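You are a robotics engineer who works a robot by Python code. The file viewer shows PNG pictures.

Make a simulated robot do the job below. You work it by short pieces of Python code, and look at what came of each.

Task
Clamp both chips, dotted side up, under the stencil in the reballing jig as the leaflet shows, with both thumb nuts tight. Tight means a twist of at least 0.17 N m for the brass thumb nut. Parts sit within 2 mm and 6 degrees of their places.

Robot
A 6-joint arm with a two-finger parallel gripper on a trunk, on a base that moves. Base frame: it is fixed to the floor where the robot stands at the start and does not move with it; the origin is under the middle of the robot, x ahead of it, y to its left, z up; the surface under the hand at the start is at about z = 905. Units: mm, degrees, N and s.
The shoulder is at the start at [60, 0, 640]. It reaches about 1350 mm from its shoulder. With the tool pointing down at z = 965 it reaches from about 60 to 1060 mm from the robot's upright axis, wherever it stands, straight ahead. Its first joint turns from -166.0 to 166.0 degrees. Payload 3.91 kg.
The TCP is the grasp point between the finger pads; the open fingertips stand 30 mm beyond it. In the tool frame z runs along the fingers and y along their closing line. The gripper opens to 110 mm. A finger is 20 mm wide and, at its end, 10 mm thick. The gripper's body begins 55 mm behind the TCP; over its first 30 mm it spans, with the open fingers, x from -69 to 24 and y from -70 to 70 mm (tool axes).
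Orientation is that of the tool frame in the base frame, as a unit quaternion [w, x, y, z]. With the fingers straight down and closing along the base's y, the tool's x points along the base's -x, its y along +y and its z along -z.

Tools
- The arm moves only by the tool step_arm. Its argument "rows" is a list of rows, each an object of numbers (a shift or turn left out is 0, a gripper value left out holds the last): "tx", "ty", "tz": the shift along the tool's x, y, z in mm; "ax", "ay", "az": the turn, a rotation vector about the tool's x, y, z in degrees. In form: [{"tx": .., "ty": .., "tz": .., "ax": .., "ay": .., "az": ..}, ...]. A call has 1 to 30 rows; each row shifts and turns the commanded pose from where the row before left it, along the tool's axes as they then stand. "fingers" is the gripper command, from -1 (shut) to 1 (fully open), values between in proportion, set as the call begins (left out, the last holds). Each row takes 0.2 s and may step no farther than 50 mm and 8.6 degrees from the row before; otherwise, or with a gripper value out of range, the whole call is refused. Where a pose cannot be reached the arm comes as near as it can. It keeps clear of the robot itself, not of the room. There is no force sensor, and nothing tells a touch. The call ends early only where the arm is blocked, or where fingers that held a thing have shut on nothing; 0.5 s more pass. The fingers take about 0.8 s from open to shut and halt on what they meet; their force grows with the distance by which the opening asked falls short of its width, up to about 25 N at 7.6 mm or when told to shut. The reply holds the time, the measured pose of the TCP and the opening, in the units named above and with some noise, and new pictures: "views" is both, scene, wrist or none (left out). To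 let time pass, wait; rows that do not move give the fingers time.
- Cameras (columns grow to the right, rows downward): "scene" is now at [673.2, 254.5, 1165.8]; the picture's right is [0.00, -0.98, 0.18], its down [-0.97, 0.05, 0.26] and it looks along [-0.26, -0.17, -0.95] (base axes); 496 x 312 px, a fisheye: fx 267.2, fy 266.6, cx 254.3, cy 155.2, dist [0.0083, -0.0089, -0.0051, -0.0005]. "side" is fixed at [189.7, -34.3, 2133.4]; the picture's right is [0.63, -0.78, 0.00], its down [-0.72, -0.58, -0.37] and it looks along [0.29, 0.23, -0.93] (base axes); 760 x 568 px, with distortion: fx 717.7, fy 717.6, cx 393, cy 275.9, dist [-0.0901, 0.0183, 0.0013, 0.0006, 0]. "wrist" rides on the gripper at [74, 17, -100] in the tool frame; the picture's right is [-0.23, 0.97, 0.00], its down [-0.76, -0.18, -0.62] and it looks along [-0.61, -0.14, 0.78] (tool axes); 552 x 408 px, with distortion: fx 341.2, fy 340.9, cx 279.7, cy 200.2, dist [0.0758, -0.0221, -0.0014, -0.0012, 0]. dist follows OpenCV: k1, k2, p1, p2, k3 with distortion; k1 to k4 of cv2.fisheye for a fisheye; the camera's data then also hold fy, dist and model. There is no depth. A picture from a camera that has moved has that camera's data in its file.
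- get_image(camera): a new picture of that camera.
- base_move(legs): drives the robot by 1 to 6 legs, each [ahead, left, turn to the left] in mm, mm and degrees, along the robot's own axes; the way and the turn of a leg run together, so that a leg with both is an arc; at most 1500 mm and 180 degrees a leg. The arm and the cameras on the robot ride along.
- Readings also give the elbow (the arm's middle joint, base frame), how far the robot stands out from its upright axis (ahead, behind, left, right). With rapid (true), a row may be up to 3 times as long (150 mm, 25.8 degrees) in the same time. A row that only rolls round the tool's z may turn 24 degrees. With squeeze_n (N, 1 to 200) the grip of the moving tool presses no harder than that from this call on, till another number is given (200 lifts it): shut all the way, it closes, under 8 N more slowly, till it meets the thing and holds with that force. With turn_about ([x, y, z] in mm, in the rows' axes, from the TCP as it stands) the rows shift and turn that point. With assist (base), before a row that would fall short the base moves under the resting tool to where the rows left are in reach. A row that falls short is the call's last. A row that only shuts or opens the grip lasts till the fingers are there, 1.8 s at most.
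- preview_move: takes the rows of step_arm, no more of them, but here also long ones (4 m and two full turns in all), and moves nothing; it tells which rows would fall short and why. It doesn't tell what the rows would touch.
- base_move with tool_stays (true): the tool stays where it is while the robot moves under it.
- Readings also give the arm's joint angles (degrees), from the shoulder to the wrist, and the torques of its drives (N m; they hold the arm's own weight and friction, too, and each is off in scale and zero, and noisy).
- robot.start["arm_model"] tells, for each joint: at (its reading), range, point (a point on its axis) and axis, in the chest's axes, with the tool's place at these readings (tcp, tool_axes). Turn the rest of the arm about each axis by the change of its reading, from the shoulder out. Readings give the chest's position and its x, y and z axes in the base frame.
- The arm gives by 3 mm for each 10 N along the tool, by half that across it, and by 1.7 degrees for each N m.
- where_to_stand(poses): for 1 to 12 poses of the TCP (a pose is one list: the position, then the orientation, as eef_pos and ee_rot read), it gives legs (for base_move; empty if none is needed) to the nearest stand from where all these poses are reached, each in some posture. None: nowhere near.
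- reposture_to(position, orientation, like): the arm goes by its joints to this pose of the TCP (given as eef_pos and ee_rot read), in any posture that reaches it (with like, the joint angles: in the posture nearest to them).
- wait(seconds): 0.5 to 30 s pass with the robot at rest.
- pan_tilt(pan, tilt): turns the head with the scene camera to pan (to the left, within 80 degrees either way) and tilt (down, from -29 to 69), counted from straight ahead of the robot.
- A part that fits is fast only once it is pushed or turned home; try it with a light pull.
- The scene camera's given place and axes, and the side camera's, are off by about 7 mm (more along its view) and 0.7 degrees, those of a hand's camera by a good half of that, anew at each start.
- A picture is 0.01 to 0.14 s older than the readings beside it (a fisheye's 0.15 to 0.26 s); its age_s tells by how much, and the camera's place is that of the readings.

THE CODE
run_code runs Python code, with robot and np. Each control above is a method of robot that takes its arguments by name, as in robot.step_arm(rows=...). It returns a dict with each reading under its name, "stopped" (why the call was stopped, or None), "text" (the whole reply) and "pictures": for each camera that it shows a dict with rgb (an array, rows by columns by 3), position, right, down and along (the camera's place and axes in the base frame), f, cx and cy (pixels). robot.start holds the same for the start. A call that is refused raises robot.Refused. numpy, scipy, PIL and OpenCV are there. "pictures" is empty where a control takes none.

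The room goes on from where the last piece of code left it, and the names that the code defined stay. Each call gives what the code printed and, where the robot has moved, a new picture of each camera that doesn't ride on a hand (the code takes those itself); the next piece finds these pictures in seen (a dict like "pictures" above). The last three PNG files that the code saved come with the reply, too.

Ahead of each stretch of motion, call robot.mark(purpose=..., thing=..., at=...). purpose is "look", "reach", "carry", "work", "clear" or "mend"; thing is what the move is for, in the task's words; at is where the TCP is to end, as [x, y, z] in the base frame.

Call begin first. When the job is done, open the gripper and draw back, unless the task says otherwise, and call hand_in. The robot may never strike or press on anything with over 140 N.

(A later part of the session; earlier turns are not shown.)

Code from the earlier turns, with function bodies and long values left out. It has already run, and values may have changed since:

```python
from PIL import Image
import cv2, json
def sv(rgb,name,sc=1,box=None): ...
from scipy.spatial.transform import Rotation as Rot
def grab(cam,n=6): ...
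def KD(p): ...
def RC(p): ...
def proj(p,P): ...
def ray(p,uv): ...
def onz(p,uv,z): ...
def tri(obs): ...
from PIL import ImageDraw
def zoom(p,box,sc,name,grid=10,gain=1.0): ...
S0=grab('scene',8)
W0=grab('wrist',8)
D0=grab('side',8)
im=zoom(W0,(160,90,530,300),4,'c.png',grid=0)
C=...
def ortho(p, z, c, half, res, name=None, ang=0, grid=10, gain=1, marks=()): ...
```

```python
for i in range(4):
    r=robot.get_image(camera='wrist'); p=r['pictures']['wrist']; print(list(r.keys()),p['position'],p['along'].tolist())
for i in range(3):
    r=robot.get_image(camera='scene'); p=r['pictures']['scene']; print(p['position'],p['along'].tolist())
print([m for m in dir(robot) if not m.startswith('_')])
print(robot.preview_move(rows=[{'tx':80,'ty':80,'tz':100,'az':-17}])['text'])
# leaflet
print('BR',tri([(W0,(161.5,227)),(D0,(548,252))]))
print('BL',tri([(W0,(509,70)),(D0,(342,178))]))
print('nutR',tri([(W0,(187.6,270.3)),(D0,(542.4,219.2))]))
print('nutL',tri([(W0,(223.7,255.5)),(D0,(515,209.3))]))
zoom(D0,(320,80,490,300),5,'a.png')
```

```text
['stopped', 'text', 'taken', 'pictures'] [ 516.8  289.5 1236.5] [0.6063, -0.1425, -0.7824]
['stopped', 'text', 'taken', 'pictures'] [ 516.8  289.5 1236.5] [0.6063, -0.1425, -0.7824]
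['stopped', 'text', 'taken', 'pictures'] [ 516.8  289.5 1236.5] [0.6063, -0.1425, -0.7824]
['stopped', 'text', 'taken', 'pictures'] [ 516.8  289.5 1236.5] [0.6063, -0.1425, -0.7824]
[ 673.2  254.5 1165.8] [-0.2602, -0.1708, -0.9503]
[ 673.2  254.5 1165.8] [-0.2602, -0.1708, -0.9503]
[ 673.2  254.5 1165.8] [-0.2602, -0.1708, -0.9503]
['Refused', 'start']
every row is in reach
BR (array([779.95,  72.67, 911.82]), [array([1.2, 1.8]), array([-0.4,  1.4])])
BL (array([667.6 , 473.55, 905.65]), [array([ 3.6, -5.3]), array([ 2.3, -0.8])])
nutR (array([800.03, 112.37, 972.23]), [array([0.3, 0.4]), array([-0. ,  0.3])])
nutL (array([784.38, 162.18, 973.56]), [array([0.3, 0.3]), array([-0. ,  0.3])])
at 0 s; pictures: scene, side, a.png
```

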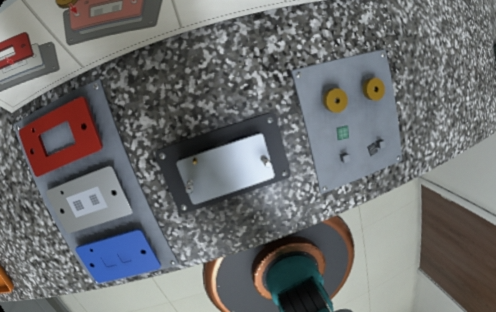

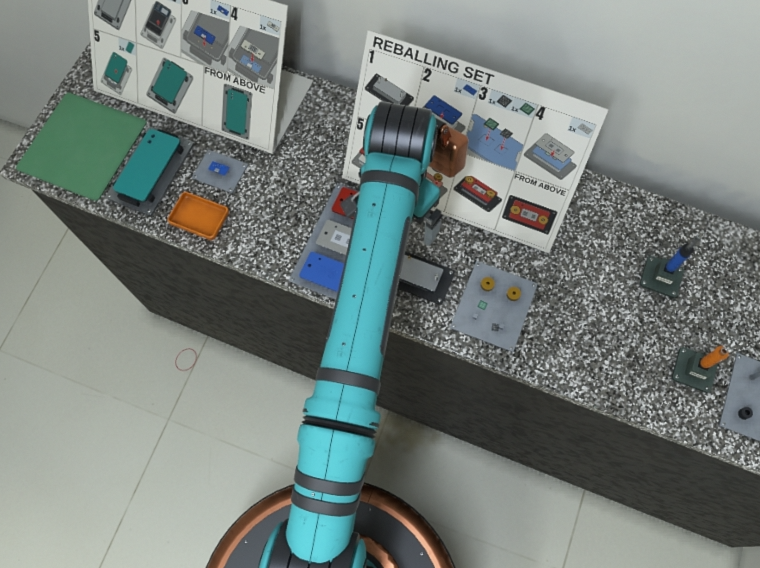

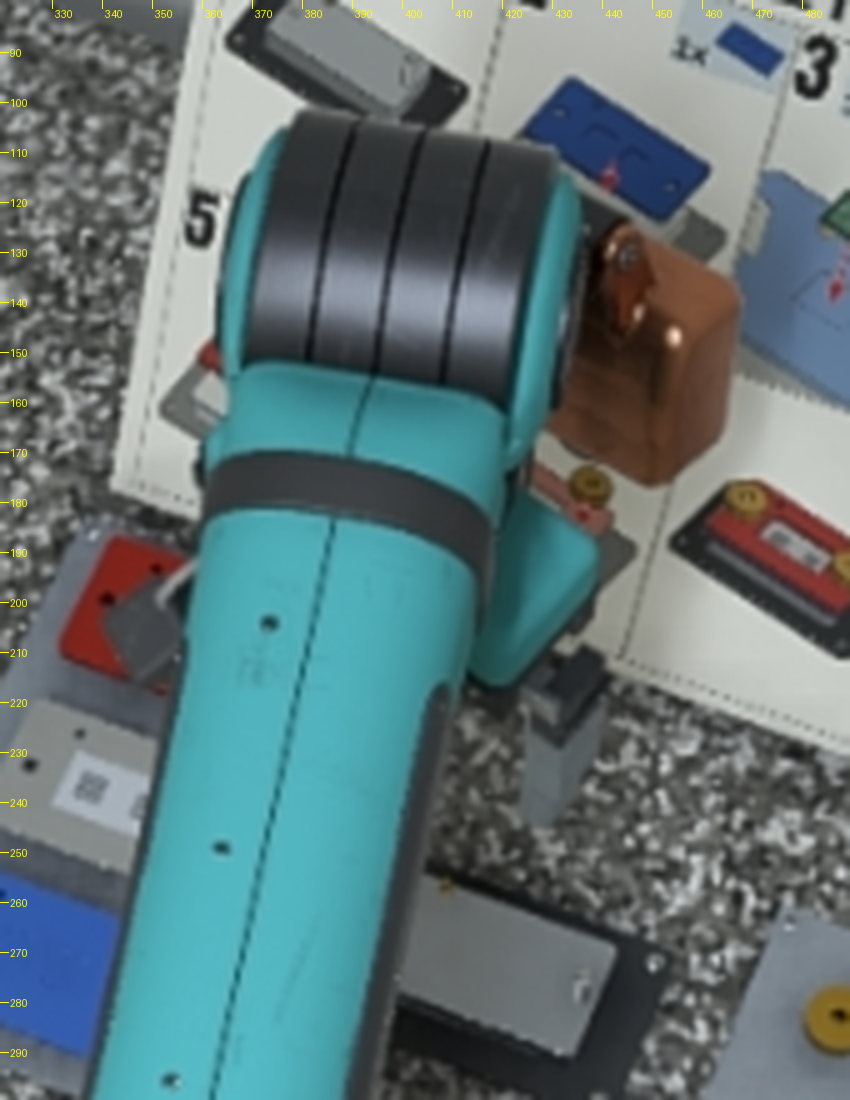

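```python
R0=np.diag([-1.,1,-1])
def RY(yaw): return Rot.from_euler('z',yaw,degrees=True).as_matrix()@R0
def q2R(q): return Rot.from_quat([q[1],q[2],q[3],q[0]]).as_matrix()
cmd={'p':np.array([588.9,272.3,1136.1]),'R':RY(0),'yaw':0.}
LOG=[]
def yawof(R): M=R@R0; return np.degrees(np.arctan2(M[1,0]-M[0,1],M[0,0]+M[1,1]))
def show(r):
    R=q2R(r['ee_rot'])
    print('t',r['time_s'],'pos',r['eef_pos'],'cmd',cmd['p'],'yaw %.2f'%yawof(R),'zax',np.degrees(R[:2,2]),'grip',r['grip_width'],'stop',r['stopped']); print('   q',r['joint angles'],'tau',r['joint torques'])
def send(poses,quiet=False,**kw):
    rows=[]; p,R=cmd['p'],cmd['R']
    for P,Q in poses:
        t=R.T@(P-p); a=Rot.from_matrix(R.T@Q).as_rotvec(degrees=True)
        a[np.abs(a)<1e-7]=0; t[np.abs(t)<1e-7]=0
        rows.append(dict(zip(('tx','ty','tz','ax','ay','az'),map(float,np.r_[t,a])))); p,R=P,Q
    r=robot.step_arm(rows=rows,**kw); cmd['p']=np.array(p,float); cmd['R']=R
    LOG.append((cmd['p'].copy(),R.copy(),r))
    if not quiet or r['stopped']: show(r)
    return r
def ease(n):
    t=np.arange(1,n+1)/n; return 0.35*t+0.65*(3*t**2-2*t**3)
def go(P,yaw=None,v=25,via=(),n=None,**kw):
    # bezier through control points 'via', v = mean mm per row
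    P=np.array(P,float); y0=cmd['yaw']; y1=y0 if yaw is None else yaw
    pts=np.array([cmd['p'],*via,P],float); T=np.linspace(0,1,200)
    def bez(t):
        q=pts.copy()
        while len(q)>1: q=q[:-1]*(1-t)+q[1:]*t
        return q[0]
    B=np.array([bez(t) for t in T]); L=np.r_[0,np.cumsum(np.linalg.norm(np.diff(B,axis=0),axis=1))]+T*1e-9
    n=n or int(max(1,np.ceil(L[-1]/v),np.ceil(abs(y1-y0)/6.3)))
    poses=[(np.array([np.interp(s*L[-1],L,B[:,i]) for i in range(3)]),RY(y0+s*(y1-y0))) for s in ease(n)]
    r=send(poses,**kw); cmd['yaw']=y1; return r
VIEWS=[dict(W=W0,S=S0,r=robot.start,cmd=cmd['p'].copy(),yaw=0.)]
def look(n=6):
    v=dict(W=grab('wrist',n),S=grab('scene',n),r=LOG[-1][2],cmd=cmd['p'].copy(),yaw=cmd['yaw']); VIEWS.append(v); return v['W'],v['S']
robot.mark(purpose='reach',thing='blue nest plate',at=[499,367,950])
r=go([499,367,1030],17)
W1,S1=look()
for p in(W1,S1):
    R=q2R(r['ee_rot']); print(p['position'],R.T@(p['position']-r['eef_pos']),cmd['R'].T@(p['position']-cmd['p']),(RC(p)@cmd['R']).round(4).tolist())
zoom(W1,(0,0,552,408),2,'a.png',20); zoom(S1,(0,0,496,312),3,'b.png',20);
```

```text
t 2.8 pos [499.7, 366.6, 1031.1] cmd [ 499.  367. 1030.] yaw 16.80 zax [0.23 0.03] grip 110.3 stop None
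   q [-39.9, -2.6, 0.0, 97.0, -0.1, 85.3, 23.1] tau [-0.43, -18.63, -0.11, -21.01, -0.23, 0.1, 0.71]
[ 424.   362.  1131.1] [  73.4    17.41 -100.3 ] [  73.18   17.15 -101.1 ] [[-0.2303, 0.9731, -0.0004], [-0.7596, -0.1801, -0.625], [-0.6083, -0.1437, 0.7806]]
[ 585.4  373.4 1061.7] [-84.13 -18.27 -30.26] [-84.5  -19.14 -31.7 ] [[0.0041, -0.9845, -0.1755], [0.9664, 0.0491, -0.2525], [0.2572, -0.1686, 0.9516]]
at 3 s; pictures: scene, side, a.png, b.png
```

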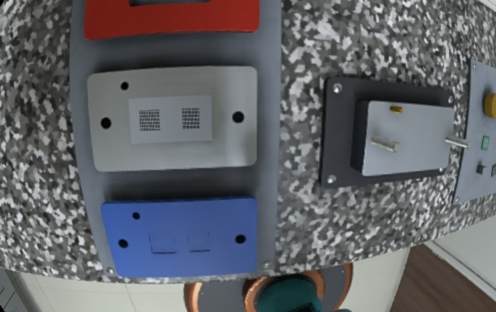

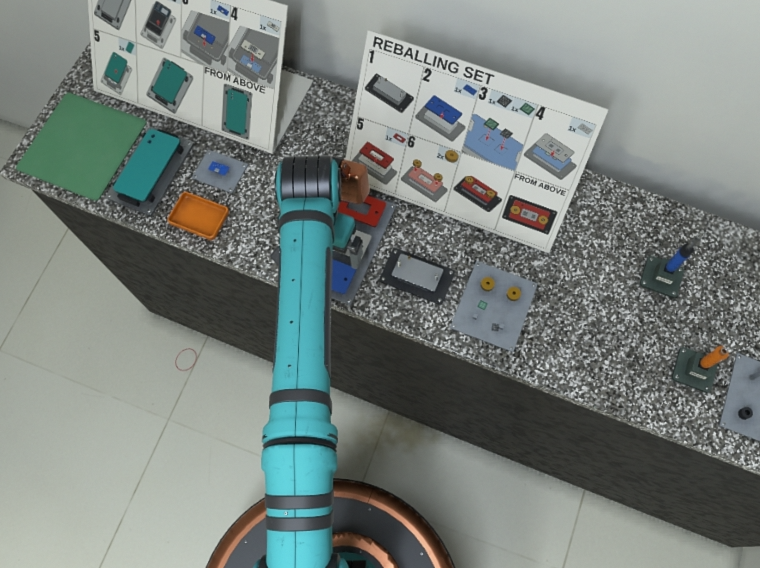

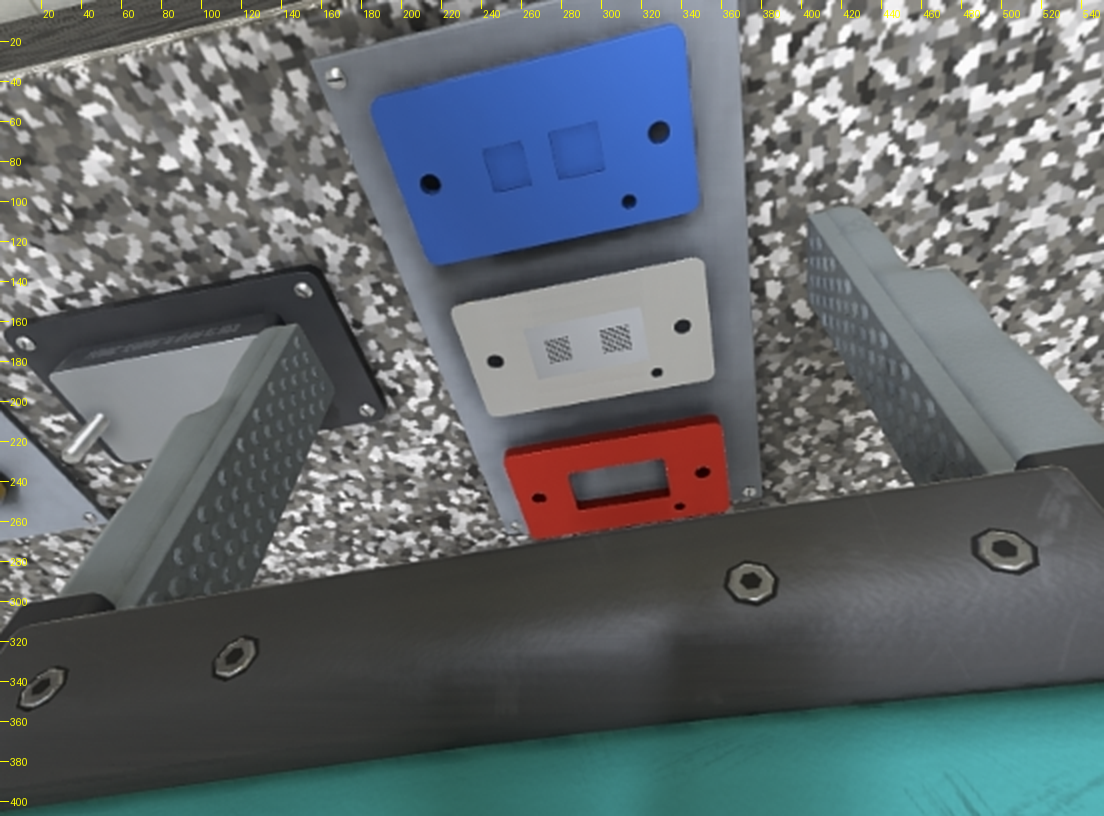

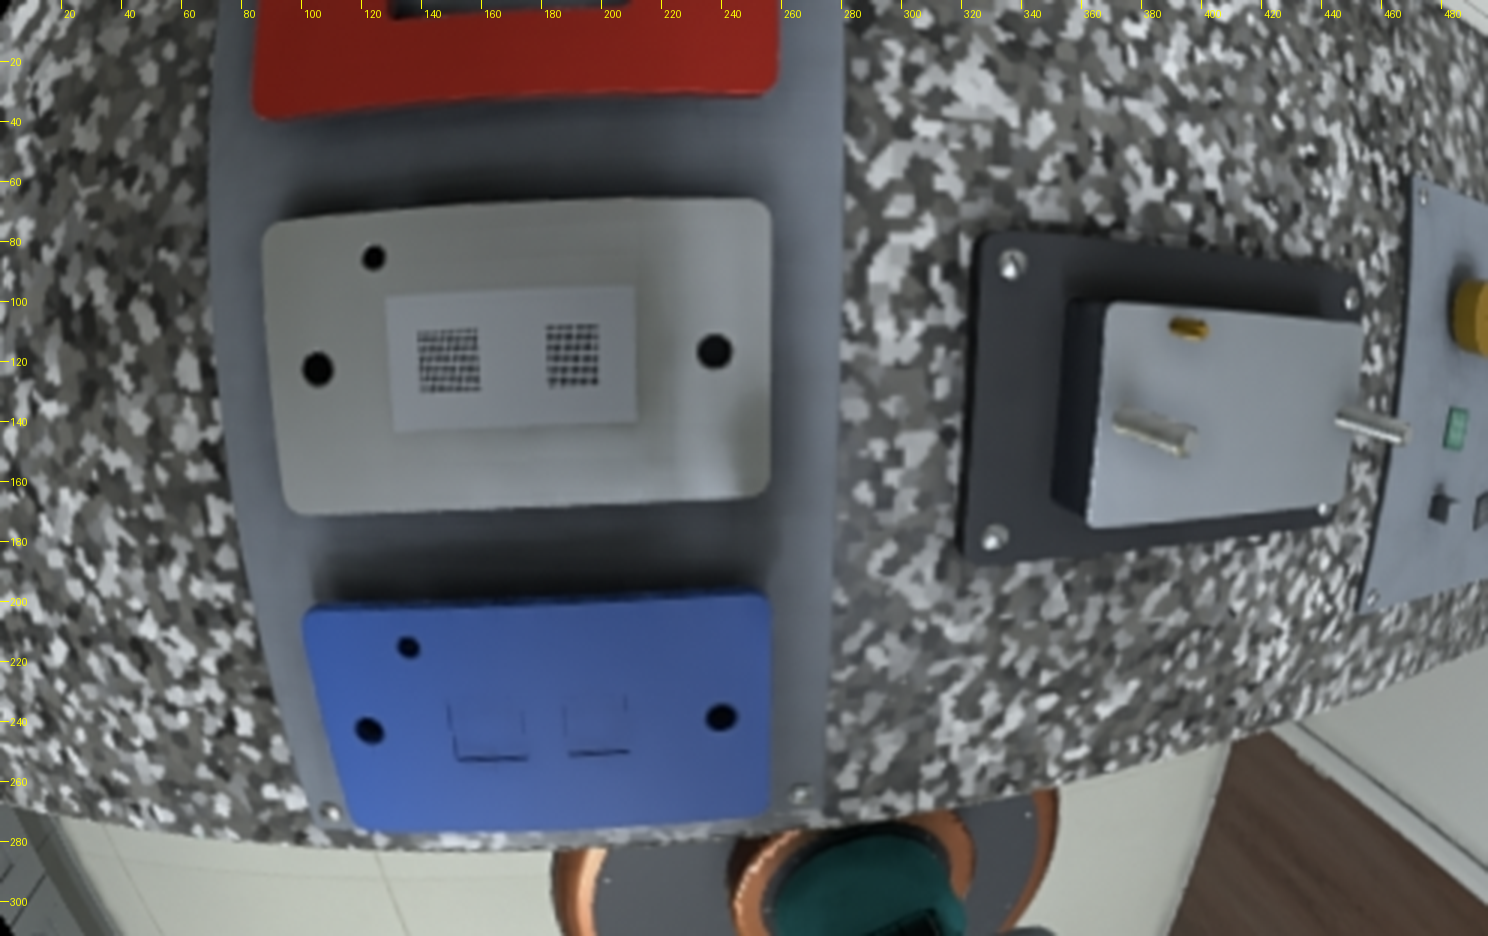

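```python
for v in VIEWS:
    W,S=v['W'],v['S']; print(RC(W)@(S['position']-W['position']),Rot.from_matrix(RC(W)@RC(S).T).as_rotvec(degrees=True))
    R=q2R(v['r']['ee_rot']); print('  ',R.T@(W['position']-v['r']['eef_pos']),(RC(W)@R).round(4).tolist())
zoom(W1,(100,145,190,235),10,'a.png',10); zoom(W1,(385,85,475,175),10,'b.png',10);
for sx in(10,-10):
  for sy in(55,-55): print(sx,sy,proj(W1,np.array(r['eef_pos'])+q2R(r['ee_rot'])@[sx,sy,30]))
D1=grab('side',8); zoom(D1,(265,130,510,310),5,'c.png',20);
```

```text
[  1.69  81.35 155.12] [-10.48 -72.74 147.78]
   [  72.3    17.   -100.29] [[-0.2286, 0.9735, -0.0022], [-0.7604, -0.18, -0.624], [-0.6078, -0.1409, 0.7814]]
[  0.98  82.93 155.3 ] [-10.4  -72.76 147.91]
   [  73.4    17.41 -100.3 ] [[-0.2269, 0.9739, -0.0001], [-0.7627, -0.1777, -0.6219], [-0.6057, -0.141, 0.7831]]
10 55 [410.38  99.22]
10 -55 [150.87 154.74]
-10 55 [409.78 143.66]
-10 -55 [170.57 190.53]
at 3 s; pictures: a.png, b.png, c.png
```

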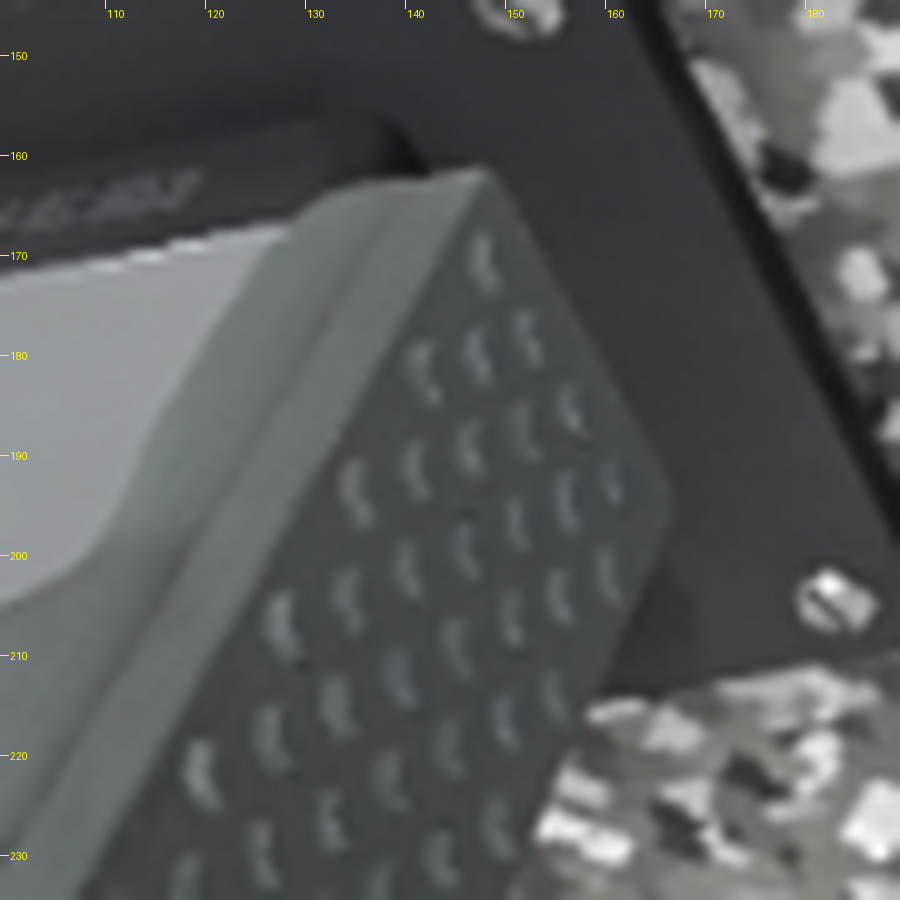

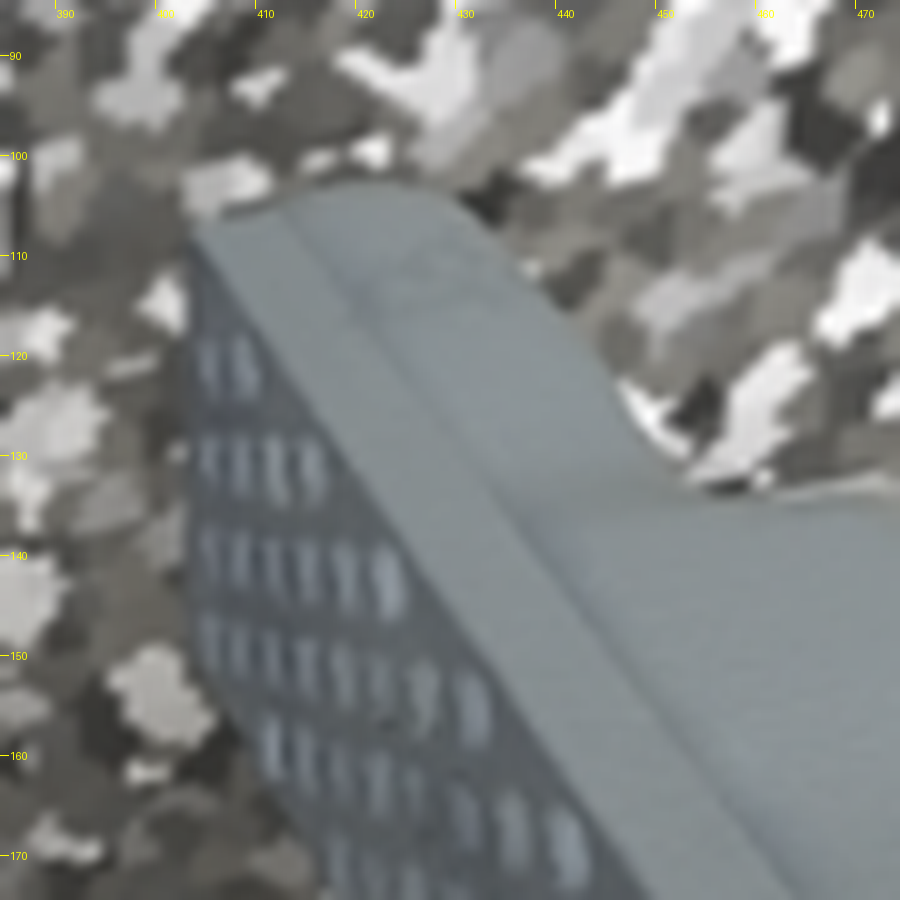

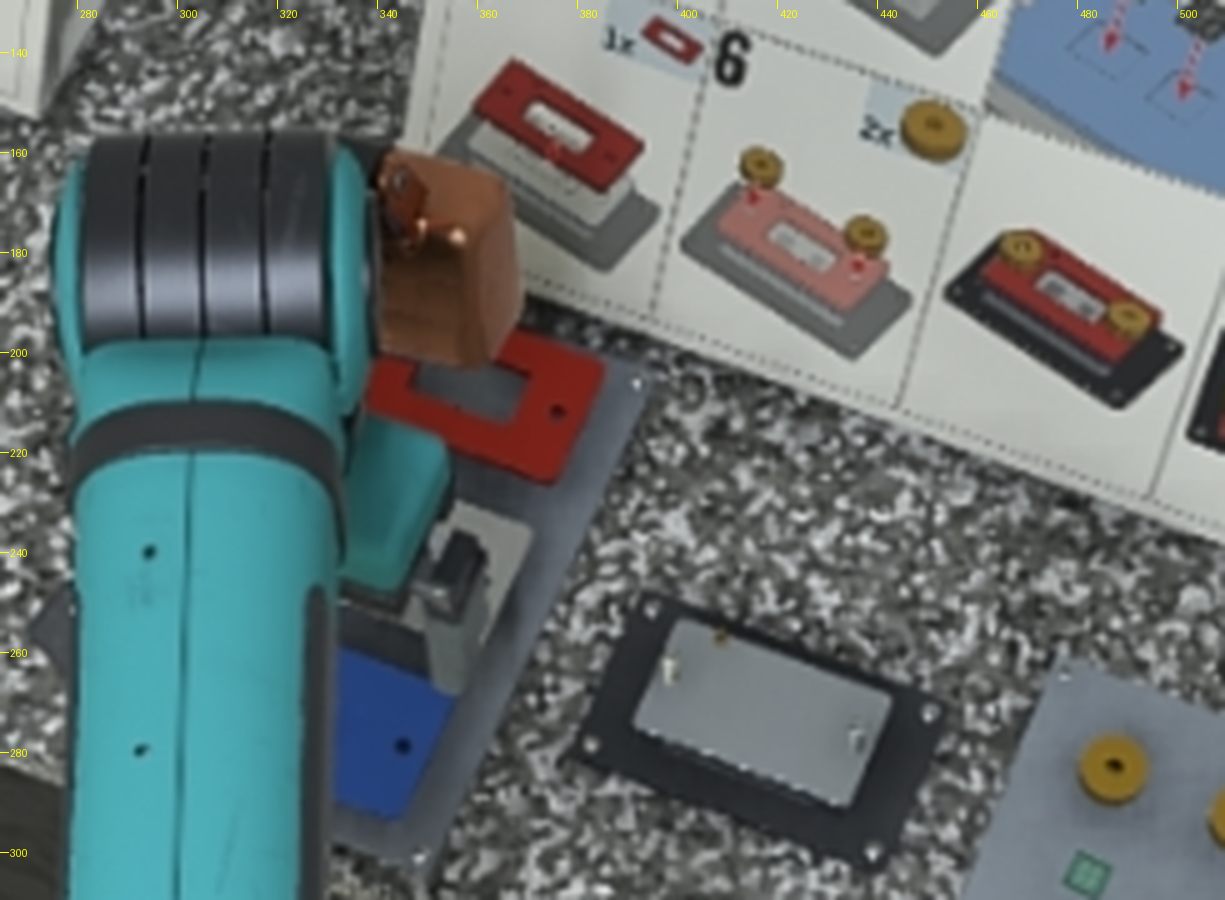

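```python
from scipy.optimize import least_squares
import time
def orthn(R): u,_,v=np.linalg.svd(R); return u@v
NOM={'W':(np.array([74,17,-100.]),orthn(np.mean([RC(v['W'])@RY(v['yaw']) for v in VIEWS],0))),
     'S':(np.array([-84.3,-18.2,-30.3]),orthn(np.mean([RC(v['S'])@RY(v['yaw']) for v in VIEWS],0)))}
MNT={'W':np.zeros(6),'S':np.zeros(6)}; G={'zt':908.}
def prior(v):
    r=v['r']; Rm=q2R(r['ee_rot']); Rc=v.get('Rc',RY(v['yaw']))
    return (np.array(r['eef_pos'])+v['cmd'])/2, orthn(Rm+Rc)
def hand(v,d=None):
    if 'pr' not in v: v['pr']=prior(v); v['d']=np.zeros(6)
    d=v['d'] if d is None else d
    return v['pr'][0]+d[:3], Rot.from_rotvec(np.radians(d[3:])).as_matrix()@v['pr'][1]
def mkey(v,c): return v.get('sk','S') if c=='S' else 'W'
def camat(p,H,k,m=None):
    m=MNT[k] if m is None else m
    t=NOM[k][0]+m[:3]; Rm=NOM[k][1]@Rot.from_rotvec(np.radians(m[3:])).as_matrix().T
    q=dict(p); q['position']=H[0]+H[1]@t; q['right'],q['down'],q['along']=Rm@H[1].T; return q
def cam(i,c): v=VIEWS[i]; return camat(v[c],hand(v),mkey(v,c))
UX=np.array([np.cos(np.radians(17)),np.sin(np.radians(17)),0]); UY=np.array([-UX[1],UX[0],0]); UZ=np.array([0,0,1.]); O0=np.array([600,290,0.])
RES=0.5; ga=np.arange(-130,120,RES); gb=np.arange(-380,330,RES)
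def gridP(ia,ib): return O0+UZ*G['zt']+(ga[0]+np.asarray(ia)[...,None]*RES)*UX+(gb[0]+np.asarray(ib)[...,None]*RES)*UY
def tabimg(i,c):
    p=cam(i,c); IA,IB=np.meshgrid(np.arange(len(ga)),np.arange(len(gb)),indexing='ij'); P=gridP(IA,IB)
    uv=proj(p,P).astype(np.float32); h,w=p['rgb'].shape[:2]
    dv=P-p['position']; cs=(dv@p['along'])/np.linalg.norm(dv,axis=-1)
    ok=(uv[...,0]>2)&(uv[...,0]<w-3)&(uv[...,1]>2)&(uv[...,1]<h-3)&(cs>(0.6 if c=='W' else 0.3))
    if c=='W': ok&=uv[...,1]<310-uv[...,0]*0.152
    g=cv2.remap(p['rgb'].mean(-1).astype(np.float32),uv[...,0],uv[...,1],cv2.INTER_CUBIC)
    ju=np.gradient(uv[...,0]); jv=np.gradient(uv[...,1]); mmpx=RES/np.sqrt(np.abs(ju[0]*jv[1]-ju[1]*jv[0])+1e-9)
    hp=cv2.GaussianBlur(g,(0,0),1.2)-cv2.GaussianBlur(g,(0,0),6)
    fl=(cv2.dilate(g,np.ones((13,13),np.uint8))-cv2.erode(g,np.ones((13,13),np.uint8)))<14
    fl=cv2.dilate(fl.astype(np.uint8),np.ones((19,19),np.uint8))>0
    return hp,ok&~fl&(mmpx<1.7),mmpx
def matchtab(idx,rad=4,hs=18,step=26,thr=0.8,only=None):
    T={(i,c):tabimg(i,c) for i in idx for c in 'WS'}; cams={k:cam(*k) for k in T}; M={}
    for a in range(hs+rad,len(ga)-hs-rad,step):
      for b in range(hs+rad,len(gb)-hs-rad,step):
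        ks=[k for k in T if T[k][1][a-hs:a+hs+1,b-hs:b+hs+1].all()]
        if len(ks)<2: continue
        ks.sort(key=lambda k:T[k][2][a,b]+(10 if only and k[0] in only else 0)); k0=ks[0]; tp=T[k0][0][a-hs:a+hs+1,b-hs:b+hs+1]
        for k in ks[1:]:
            if only and k[0] not in only: continue
            m=cv2.matchTemplate(T[k][0][a-hs-rad:a+hs+rad+1,b-hs-rad:b+hs+rad+1],tp,cv2.TM_CCOEFF_NORMED)
            y,x=np.unravel_index(m.argmax(),m.shape)
            if m[y,x]<thr or min(x,y)==0 or max(x,y)==2*rad: continue
            gx=(m[y,x+1]-m[y,x-1])/2; gy=(m[y+1,x]-m[y-1,x])/2; hxy=(m[y+1,x+1]+m[y-1,x-1]-m[y+1,x-1]-m[y-1,x+1])/4
            dx,dy=-np.linalg.solve([[m[y,x+1]+m[y,x-1]-2*m[y,x],hxy],[hxy,m[y+1,x]+m[y-1,x]-2*m[y,x]]],[gx,gy])
            M.setdefault((k0,k),[]).append(np.r_[proj(cams[k0],gridP(a,b)),proj(cams[k],gridP(a+y+dy-rad,b+x+dx-rad)),np.hypot(T[k0][2][a,b],T[k][2][a,b])])
    return {k:np.array(v) for k,v in M.items()}
FING=[('W',(10,-55,30),(148.3,161.2)),('W',(-10,-55,30),(167.2,195)),('W',(10,55,30),(403.5,106.8)),('W',(-10,55,30),(403,149.5))]
PTS={}
def BA(M,free,mounts=True,verbose=True):
    mk=list(MNT) if mounts else []
    for v in VIEWS: hand(v)
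    x0=np.concatenate([MNT[k] for k in mk]+[VIEWS[i]['d'] for i in free]+([[G['zt']]] if mounts else []))
    def nrm(k,uv): p=VIEWS[k[0]][k[1]]; return ray(p,uv)@RC(p).T
    pre=[(k0,k1,nrm(k0,m[:,:2]),nrm(k1,m[:,2:4]),m[:,4]) for (k0,k1),m in M.items()]
    pts=[[((i,c),nrm((i,c),uv)[0],s) for i,c,uv,s in o] for o in PTS.values() if len(o)>1 and (mounts or any(q[0] in free for q in o))]
    keys=set([q[0] for q in pre]+[q[1] for q in pre]+[q[0] for o in pts for q in o])
    def f(x,parts=False):
        mm=dict(MNT); mm.update({k:x[6*j:6*j+6] for j,k in enumerate(mk)}); o=6*len(mk)
        dd={i:x[o+6*j:o+6*j+6] for j,i in enumerate(free)}; zt=x[-1] if mounts else G['zt']
        Cs={}
        for i,c in keys:
            v=VIEWS[i]; q=camat({},hand(v,dd.get(i)),mkey(v,c),mm[mkey(v,c)]); Cs[i,c]=(q['position'],np.array([q['right'],q['down'],q['along']]))
        def hit(k,n): c,R=Cs[k]; d=n@R; return c[:2]+d[:,:2]*((zt-c[2])/d[:,2])[:,None]
        r1=np.concatenate([((hit(k0,a)-hit(k1,b))/s[:,None]/0.2).ravel() for k0,k1,a,b,s in pre]+[[]])
        r2=[[]]
        for ob in pts:
            ds=np.array([n@Cs[k][1] for k,n,s in ob]); cs=np.array([Cs[k][0] for k,n,s in ob]); w=np.array([VIEWS[k[0]][k[1]]['f']/s for k,n,s in ob])
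            Mx=np.eye(3)-ds[:,:,None]*ds[:,None,:]; X=np.linalg.solve(Mx.sum(0),np.einsum('nij,nj->i',Mx,cs))
            w=w/np.linalg.norm(X-cs,axis=1); Mw=Mx*(w**2)[:,None,None]; X=np.linalg.solve(Mw.sum(0),np.einsum('nij,nj->i',Mw,cs))
            r2.append((np.einsum('nij,nj->ni',Mx,X-cs)*w[:,None]).ravel())
        r2=np.concatenate(r2)
        r3=np.concatenate([(proj(camat(VIEWS[0][k[0]],(np.zeros(3),np.eye(3)),k,mm[k]),P)-uv)/0.7 for k,P,uv in FING]) if mounts else np.zeros(0)
        r4=np.concatenate([mm[k]/([4,4,4,.5,.5,.5] if k=='W' else [8,8,8,.8,.8,.8]) for k in mk]+[dd[i]/[.5,.5,.5,.12,.12,.12] for i in free])
        if parts: return r1,r2,r3,r4
        rob=lambda r: np.sign(r)*np.sqrt(np.log1p((r/2)**2))*2
        return np.r_[rob(r1),rob(r2),r3,r4]
    s=least_squares(f,x0,x_scale='jac',max_nfev=60); x=s.x
    for j,k in enumerate(mk): MNT[k]=x[6*j:6*j+6]
    for j,i in enumerate(free): VIEWS[i]['d']=x[6*len(mk)+6*j:6*len(mk)+6*j+6]
    if mounts: G['zt']=x[-1]
    if verbose:
        sd=np.sqrt(np.diag(np.linalg.inv(s.jac.T@s.jac))); r1,r2,r3,r4=f(x,True)
        print('n',len(r1)//2,'med',np.median(np.abs(r1)) if len(r1) else 0,'pts',np.sqrt(np.mean(r2**2)) if len(r2) else 0,'fing',r3*.7,'zt',G['zt'])
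        for j,k in enumerate(mk): print(k,MNT[k],'sd',sd[6*j:6*j+6])
        for j,i in enumerate(free):
            P,R=hand(VIEWS[i]); print(i,P,'-cmd',P-VIEWS[i]['cmd'],'yaw %.2f'%yawof(R),'zax',np.degrees(R[:2,2]),'sd',sd[6*len(mk)+6*j:][:3])
def PT(name,e=False):
    X,er=tri([(cam(i,c),uv) for i,c,uv,s in PTS[name]]); return (X,er) if e else X
def blob(p,uv,r,ch=None):
    # centroid of a dark hole
    g=p['rgb'].mean(-1) if ch is None else p['rgb'][...,ch]; uv=np.array(uv,float)
    Y,X=np.mgrid[:g.shape[0],:g.shape[1]]
    for it in range(3):
        d=np.hypot(X-uv[0],Y-uv[1]); bg=np.median(g[(d>r)&(d<r+2)]); lo=np.percentile(g[d<r],10)
        w=np.clip(((bg-g)/(bg-lo)-0.15)/0.4,0,1)*(d<r); uv=np.array([(w*X).sum(),(w*Y).sum()])/w.sum()
    return uv
def addp(name,i,c,uv,s=0.5,r=None,ch=None):
    i=i%len(VIEWS)
    if r: uv=blob(VIEWS[i][c],uv,r,ch); s=0.25
    PTS[name]=[o for o in PTS.get(name,[]) if o[:2]!=(i,c)]+[(i,c,np.array(uv,float),s)]
for n,a,b,c,ch in [('bR',(142.7,251.4),(214.7,91.3),(240,238.7),2),('bL',(91.5,264.6),(329,65.5),(123,243.2),2),('bP',(90.8,249.8),(314,100.2),(135.7,215.3),2),
                ('sR',(113.3,192.2),(247.3,180.2),(237.7,116.7),None),('sL',(61.6,210.4),(340.7,162.7),(105.5,122.5),None),('sP',(61.6,192),(328,185.7),(124.2,85.5),None)]:
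    addp(n,0,'S',a,r=4.5,ch=ch); addp(n,1,'W',b,r=7.5 if n[1]!='P' else 5.5,ch=ch); addp(n,1,'S',c,r=8,ch=ch)
addp('rR',0,'S',(83.2,126),r=5,ch=0); addp('rR',0,'W',(393.8,78.5),r=6,ch=0); addp('rR',1,'W',(269,248.5),r=6,ch=0)
addp('rL',0,'W',(480.3,33.6),r=7,ch=0); addp('rL',1,'W',(350.8,235.6),r=6,ch=0)
addp('rP',0,'W',(468.7,62.2),r=5,ch=0); addp('rP',1,'W',(339.4,252.8),r=4,ch=0)
for k in('jTL','jTR','jBR','tTL','tBR','tBL','n1','n2','green'):
    addp(k,0,'S',C[k][0],1); addp(k,0,'W',C[k][1],1)
BA({},[0,1])
for k in PTS: print(k,*PT(k,True))
```

```text
Traceback (most recent call last):
  File "code9", line 114, in <module>
    BA({},[0,1])
    ~~^^^^^^^^^^
  File "code9", line 87, in BA
    sd=np.sqrt(np.diag(np.linalg.inv(s.jac.T@s.jac))); r1,r2,r3,r4=f(x,True)
                       ~~~~~~~~~~~~~^^^^^^^^^^^^^^^
numpy.linalg.LinAlgError: Singular matrix
at 3 s; pictures: none, as the robot has not moved
```

```python
print(G,MNT); G['zt']=906.
t=time.time()
M=matchtab([0,1],rad=20,thr=0.75); print({k:len(v) for k,v in M.items()}); BA(M,[0,1])
M=matchtab([0,1],rad=4); print({k:len(v) for k,v in M.items()}); BA(M,[0,1]); print(time.time()-t)
for k in PTS: print(k,*PT(k,True))
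```

```text
{'zt': np.float64(908.0)} {'W': array([ 2.34,  2.62, -0.3 , -0.2 , -0.03, -0.17]), 'S': array([ 1.71, -3.64,  5.47,  0.28, -0.41, -0.04])}
{((0, 'W'), (0, 'S')): 44, ((0, 'W'), (1, 'S')): 8, ((0, 'S'), (1, 'S')): 35, ((1, 'S'), (0, 'S')): 51, ((1, 'W'), (1, 'S')): 39, ((1, 'W'), (0, 'S')): 19, ((1, 'S'), (1, 'W')): 19, ((1, 'W'), (0, 'W')): 2, ((0, 'S'), (1, 'W')): 21, ((0, 'S'), (0, 'W')): 72, ((1, 'S'), (0, 'W')): 21, ((0, 'W'), (1, 'W')): 4}
n 335 med 371.9488621819195 pts 0.2140623307510014 fing [ 0.02 -0.26  0.89  0.79 -0.58 -0.35  0.39  0.31] zt 918.7788761435307
W [ 1.06  4.66 -0.69  0.38  0.48  0.24] sd [0.39 0.39 0.41 0.12 0.13 0.09]
S [11.71 -0.72  1.28  0.89 -0.12  0.36] sd [0.81 0.32 0.55 0.11 0.1  0.08]
0 [ 586.88  274.75 1133.54] -cmd [-2.02  2.45 -2.56] yaw 0.06 zax [-0.28 -0.11] sd [0.43 0.41 0.44]
1 [ 501.37  364.35 1033.11] -cmd [ 2.37 -2.65  3.11] yaw 16.74 zax [0.27 0.06] sd [0.43 0.41 0.44]
{((0, 'W'), (0, 'S')): 45, ((0, 'W'), (1, 'S')): 6, ((0, 'S'), (1, 'S')): 32, ((1, 'S'), (0, 'S')): 52, ((1, 'W'), (1, 'S')): 36, ((1, 'W'), (0, 'S')): 30, ((1, 'S'), (1, 'W')): 22, ((1, 'W'), (0, 'W')): 1, ((0, 'S'), (1, 'W')): 19, ((0, 'S'), (0, 'W')): 76, ((1, 'S'), (0, 'W')): 18, ((0, 'W'), (1, 'W')): 1}
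n 338 med 401.7087647730993 pts 0.2093236062236874 fing [ 0.01 -1.1   0.58  0.11 -0.23  0.44  0.27  0.91] zt 918.9010263224297
W [ 1.48  3.36 -0.84  0.17  0.41 -0.27] sd [0.36 0.39 0.4  0.12 0.12 0.09]
S [11.78 -0.38  1.09  0.68 -0.22 -0.22] sd [0.85 0.32 0.57 0.11 0.11 0.08]
0 [ 587.05  274.92 1133.36] -cmd [-1.85  2.62 -2.74] yaw 0.12 zax [-0.17 -0.09] sd [0.43 0.41 0.44]
1 [ 501.2   364.18 1033.29] -cmd [ 2.2  -2.82  3.29] yaw 16.90 zax [ 0.21 -0.06] sd [0.43 0.41 0.44]
1.3790054321289062
bR [501.76 327.51 934.14] [array([-0.1, -0.1]), array([-0.1, -0.1]), array([0.1, 0.1])]
bL [482.44 392.53 933.93] [array([-0.1, -0.1]), array([-0.2, -0.1]), array([-0.1,  0.2])]
bP [502.82 386.86 933.96] [array([ 0., -0.]), array([-0.,  0.]), array([-0.1,  0.1])]
sR [566.9  346.87 930.73] [array([-0.1,  0. ]), array([-0.1, -0.1]), array([ 0.1, -0.2])]
sL [547.49 411.9  930.61] [array([0., 0.]), array([0., 0.]), array([ 0., -0.])]
sP [567.86 406.22 930.48] [array([0.1, 0. ]), array([0., 0.]), array([-0. , -0.1])]
rR [632.11 366.22 935.55] [array([ 0. , -0.1]), array([-0. , -0.1]), array([0. , 0.1])]
rL [612.92 431.49 934.88] [array([-0.3, -0. ]), array([0.2, 0.1])]
rP [633.46 425.82 934.74] [array([-0.2, -0. ]), array([0.2, 0.1])]
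jTL [598.74 296.18 924.35] [array([0.2, 0. ]), array([0.2, 0. ])]
jTR [628.43 195.88 923.49] [array([0.1, 0. ]), array([ 0.1, -0. ])]
jBR [575.84 180.18 924.04] [array([0.3, 0. ]), array([ 0.3, -0.1])]
tTL [671.34 168.11 920.97] [array([0.1, 0. ]), array([ 0.1, -0. ])]
tBR [583.7   35.46 922.35] [array([0.1, 0. ]), array([ 0.2, -0.1])]
tBL [555.12 133.87 922.5 ] [array([0.3, 0. ]), array([ 0.4, -0.1])]
n1 [648.51 132.58 933.73] [array([0.1, 0. ]), array([ 0.1, -0. ])]
n2 [662.08  86.79 933.44] [array([-0.,  0.]), array([-0.,  0.])]
green [614.84 117.78 922.23] [array([-0., -0.]), array([-0.,  0.])]
at 3 s; pictures: none, as the robot has not moved
```

```python
def ray(p,uv):
    K,D=KD(p); uv=np.ascontiguousarray(np.array(uv,float).reshape(-1,1,2))
    n=(cv2.fisheye.undistortPoints(uv,K,D) if p['model']=='fisheye' else cv2.undistortPoints(uv,K,D)).reshape(-1,2)
    d=np.c_[n,np.ones(len(n))]@RC(p); return d/np.linalg.norm(d,axis=1,keepdims=True)
BA(M,[0,1])
M=matchtab([0,1],rad=4); BA(M,[0,1])
for k in PTS: print(k,*PT(k,True))
```

```text
n 338 med 0.17605027214940266 pts 0.1275443826587152 fing [-0.29 -0.36  0.55  0.68 -0.42 -0.31  0.21  0.09] zt 901.6580263468949
W [ 2.06  3.13 -0.35 -0.07  0.07 -0.05] sd [0.31 0.37 0.39 0.08 0.09 0.15]
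S [ 1.5  -3.59  5.82  0.39 -0.15  0.05] sd [0.77 0.32 0.53 0.08 0.09 0.15]
0 [ 589.17  272.56 1135.92] -cmd [ 0.27  0.26 -0.18] yaw 0.03 zax [-0.1  -0.06] sd [0.43 0.41 0.43]
1 [ 499.08  366.54 1030.73] -cmd [ 0.08 -0.46  0.73] yaw 16.82 zax [0.14 0.04] sd [0.43 0.41 0.43]
n 385 med 0.17880813204911414 pts 0.13419695954699398 fing [-0.29 -0.34  0.56  0.69 -0.43 -0.32  0.2   0.08] zt 901.654962886919
W [ 2.08  3.11 -0.34 -0.08  0.06 -0.04] sd [0.31 0.37 0.39 0.08 0.09 0.15]
S [ 1.38 -3.61  5.88  0.38 -0.12  0.06] sd [0.77 0.32 0.53 0.08 0.09 0.15]
0 [ 589.2   272.57 1135.88] -cmd [ 0.3   0.27 -0.22] yaw 0.03 zax [-0.11 -0.07] sd [0.43 0.41 0.43]
1 [ 499.05  366.53 1030.77] -cmd [ 0.05 -0.47  0.77] yaw 16.82 zax [0.14 0.05] sd [0.43 0.41 0.43]
bR [504.87 328.46 918.43] [array([ 0., -0.]), array([-0.,  0.]), array([-0.1,  0. ])]
bL [484.68 397.78 918.52] [array([-0., -0.]), array([-0., -0.]), array([0., 0.])]
bP [506.36 391.61 918.52] [array([0.1, 0. ]), array([0., 0.]), array([-0.1, -0. ])]
sR [574.34 348.64 915.07] [array([-0.1, -0. ]), array([-0.1, -0.1]), array([ 0.1, -0. ])]
sL [554.12 417.95 915.2 ] [array([-0.1, -0. ]), array([-0.1, -0. ]), array([0. , 0.1])]
sP [575.75 411.73 915.13] [array([-0., -0.]), array([-0.1, -0. ]), array([-0.1,  0. ])]
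rR [643.63 368.72 920.64] [array([-0.2, -0.1]), array([-0.1, -0.1]), array([-0.1, -0. ])]
rL [623.53 438.17 920.49] [array([-0., -0.]), array([0., 0.])]
rP [645.26 432.02 920.46] [array([-0., -0.]), array([0., 0.])]
jTL [607.79 294.71 908.29] [array([0.1, 0. ]), array([0.1, 0. ])]
jTR [638.61 188.33 907.34] [array([0.1, 0. ]), array([ 0.1, -0. ])]
jBR [582.79 172.01 907.47] [array([0.3, 0. ]), array([ 0.3, -0.1])]
tTL [683.74 158.89 905.2 ] [array([0.2, 0. ]), array([ 0.2, -0. ])]
tBR [590.22  18.93 905.16] [array([0.2, 0. ]), array([ 0.3, -0.1])]
tBL [560.55 123.16 905.61] [array([0.3, 0. ]), array([ 0.4, -0.1])]
n1 [659.42 121.22 917.99] [array([0.2, 0. ]), array([ 0.2, -0.1])]
n2 [673.45  72.78 917.59] [array([0.2, 0. ]), array([ 0.2, -0.1])]
green [623.71 105.83 905.59] [array([0.1, 0. ]), array([ 0.1, -0. ])]
at 3 s; pictures: none, as the robot has not moved
```

```python
bc=(PT('bR')+PT('bL'))/2; d=PT('bL')-PT('bR'); print(bc,np.degrees(np.arctan2(-d[0],d[1])),np.linalg.norm(d))
ortho(cam(1,'W'),bc[2],bc,(35,55),0.08,'a.png',ang=16.24,grid=5)
ortho(cam(1,'S'),bc[2],bc,(35,55),0.08,'b.png',ang=16.24,grid=5,gain=1.5)
zoom(S1,(340,90,480,185),10,'c.png',10,gain=1.3);
```

```text
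[494.77 363.12 918.48] 16.236686449593947 72.201161318019
at 3 s; pictures: a.png, b.png, c.png
```

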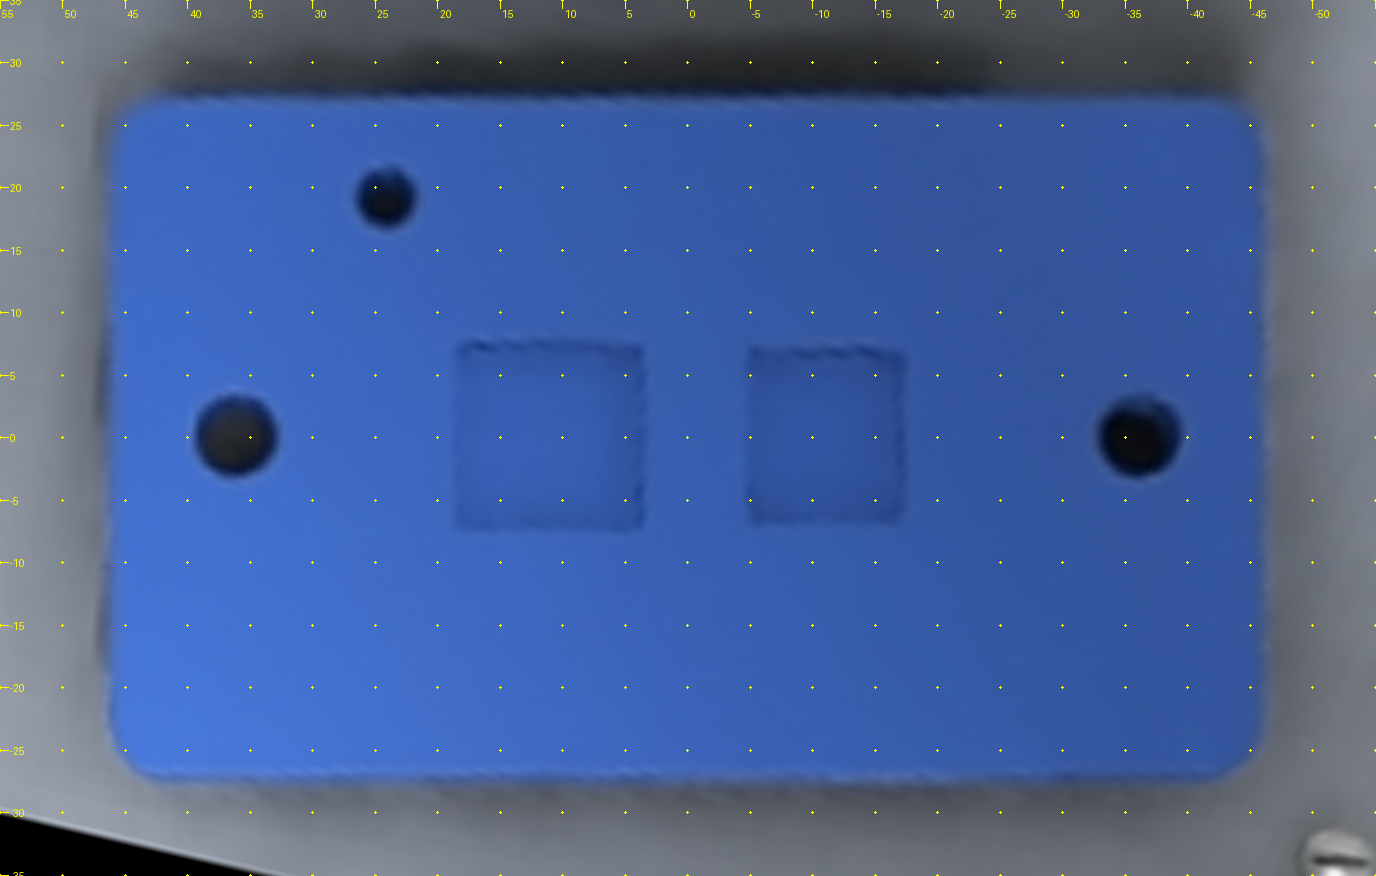

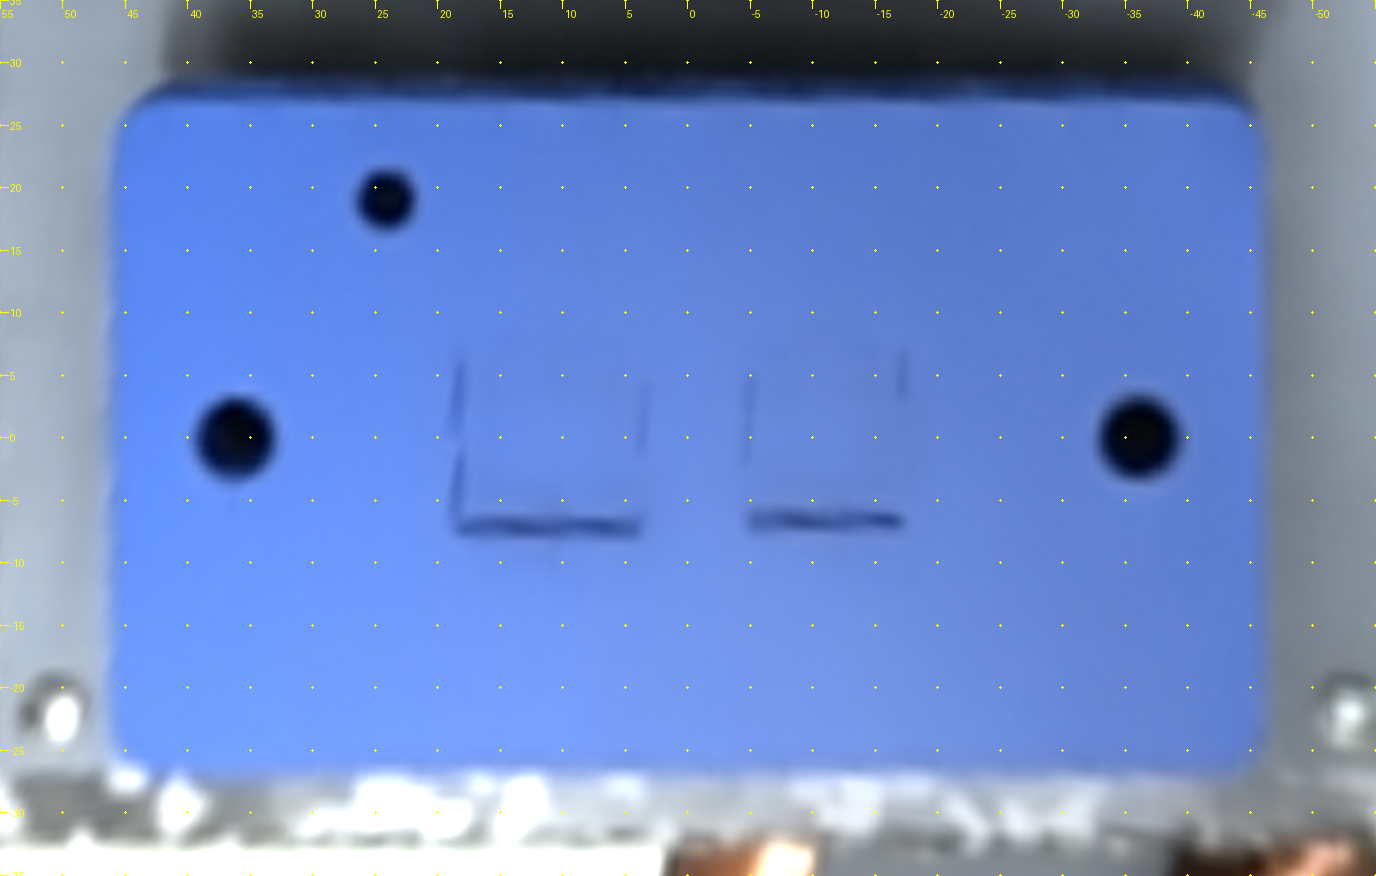

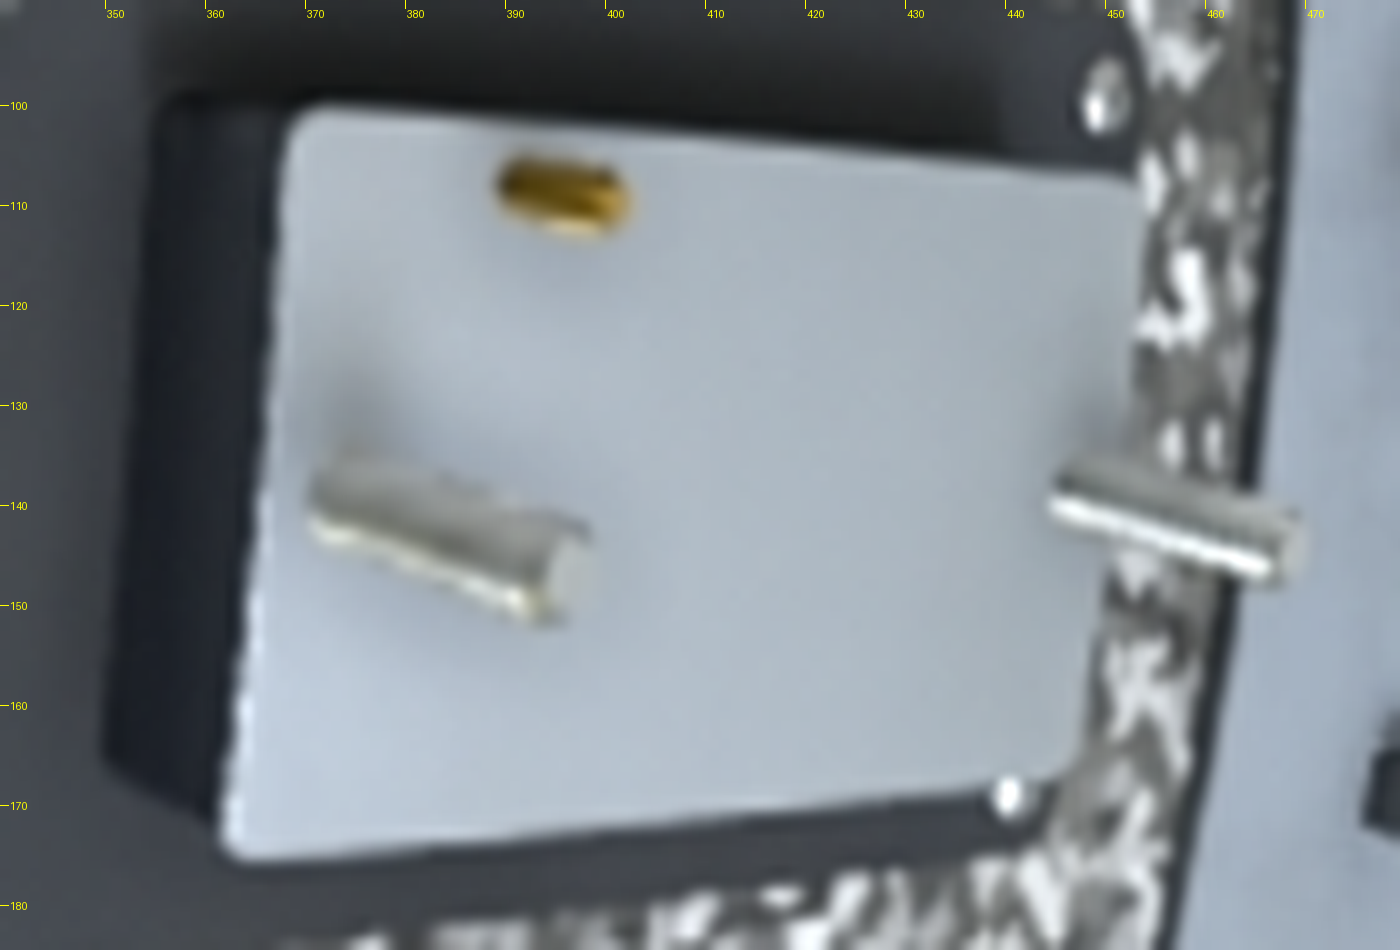

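```python
cS0,cW0,cS1,cW1=cam(0,'S'),cam(0,'W'),cam(1,'S'),cam(1,'W')
SL,e=tri([(cS0,(188.5,190)),(cW0,(270.4,47)),(cS1,(396,146.6))]); print(SL,e)
SR,e=tri([(cS0,(267,163.5)),(cW0,(198,90)),(cS1,(468.3,144.3))]); print(SR,e)
print('pin',tri([(cS0,(194.3,162)),(cW0,(270,71.5)),(cS1,(401.5,110))]))
jc=(SL+SR)/2; d=SL-SR; print(jc,np.degrees(np.arctan2(-d[0],d[1])),np.linalg.norm(d))
def stack(names,out,h=False):
    ims=[Image.open(n).convert('RGB') for n in names]
    o=Image.new('RGB',(sum(i.width for i in ims),max(i.height for i in ims)) if h else (max(i.width for i in ims),sum(i.height for i in ims))); k=0
    for i in ims: o.paste(i,(k,0) if h else (0,k)); k+=i.width if h else i.height
    o.save(out)
for j,p in enumerate((cS0,cW0,cS1)): ortho(p,924,jc,(28,50),0.12,'t%d.bmp'%j,ang=16.24,grid=5,marks=[SL,SR])
stack(['t0.bmp','t1.bmp','t2.bmp'],'a.png')
for j,p in enumerate((cS0,cW0)): ortho(p,905.5,(610,80),(35,45),0.1,'t%d.bmp'%j,ang=16.24,grid=5)
stack(['t0.bmp','t1.bmp'],'b.png')
```

```text
[585.42 268.22 945.06] [array([0.1, 0.2]), array([-0. ,  0.1]), array([-0.2, -0.2])]
[605.26 199.3  945.08] [array([0.3, 0.4]), array([0.3, 0.6]), array([-0.5,  0.1])]
pin (array([606.96, 262.06, 933.5 ]), [array([-0. ,  0.1]), array([-0.1, -0. ]), array([-0. , -0.3])])
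[595.34 233.76 945.07] 16.05630817461944 71.72173565303628
at 3 s; pictures: a.png, b.png
```

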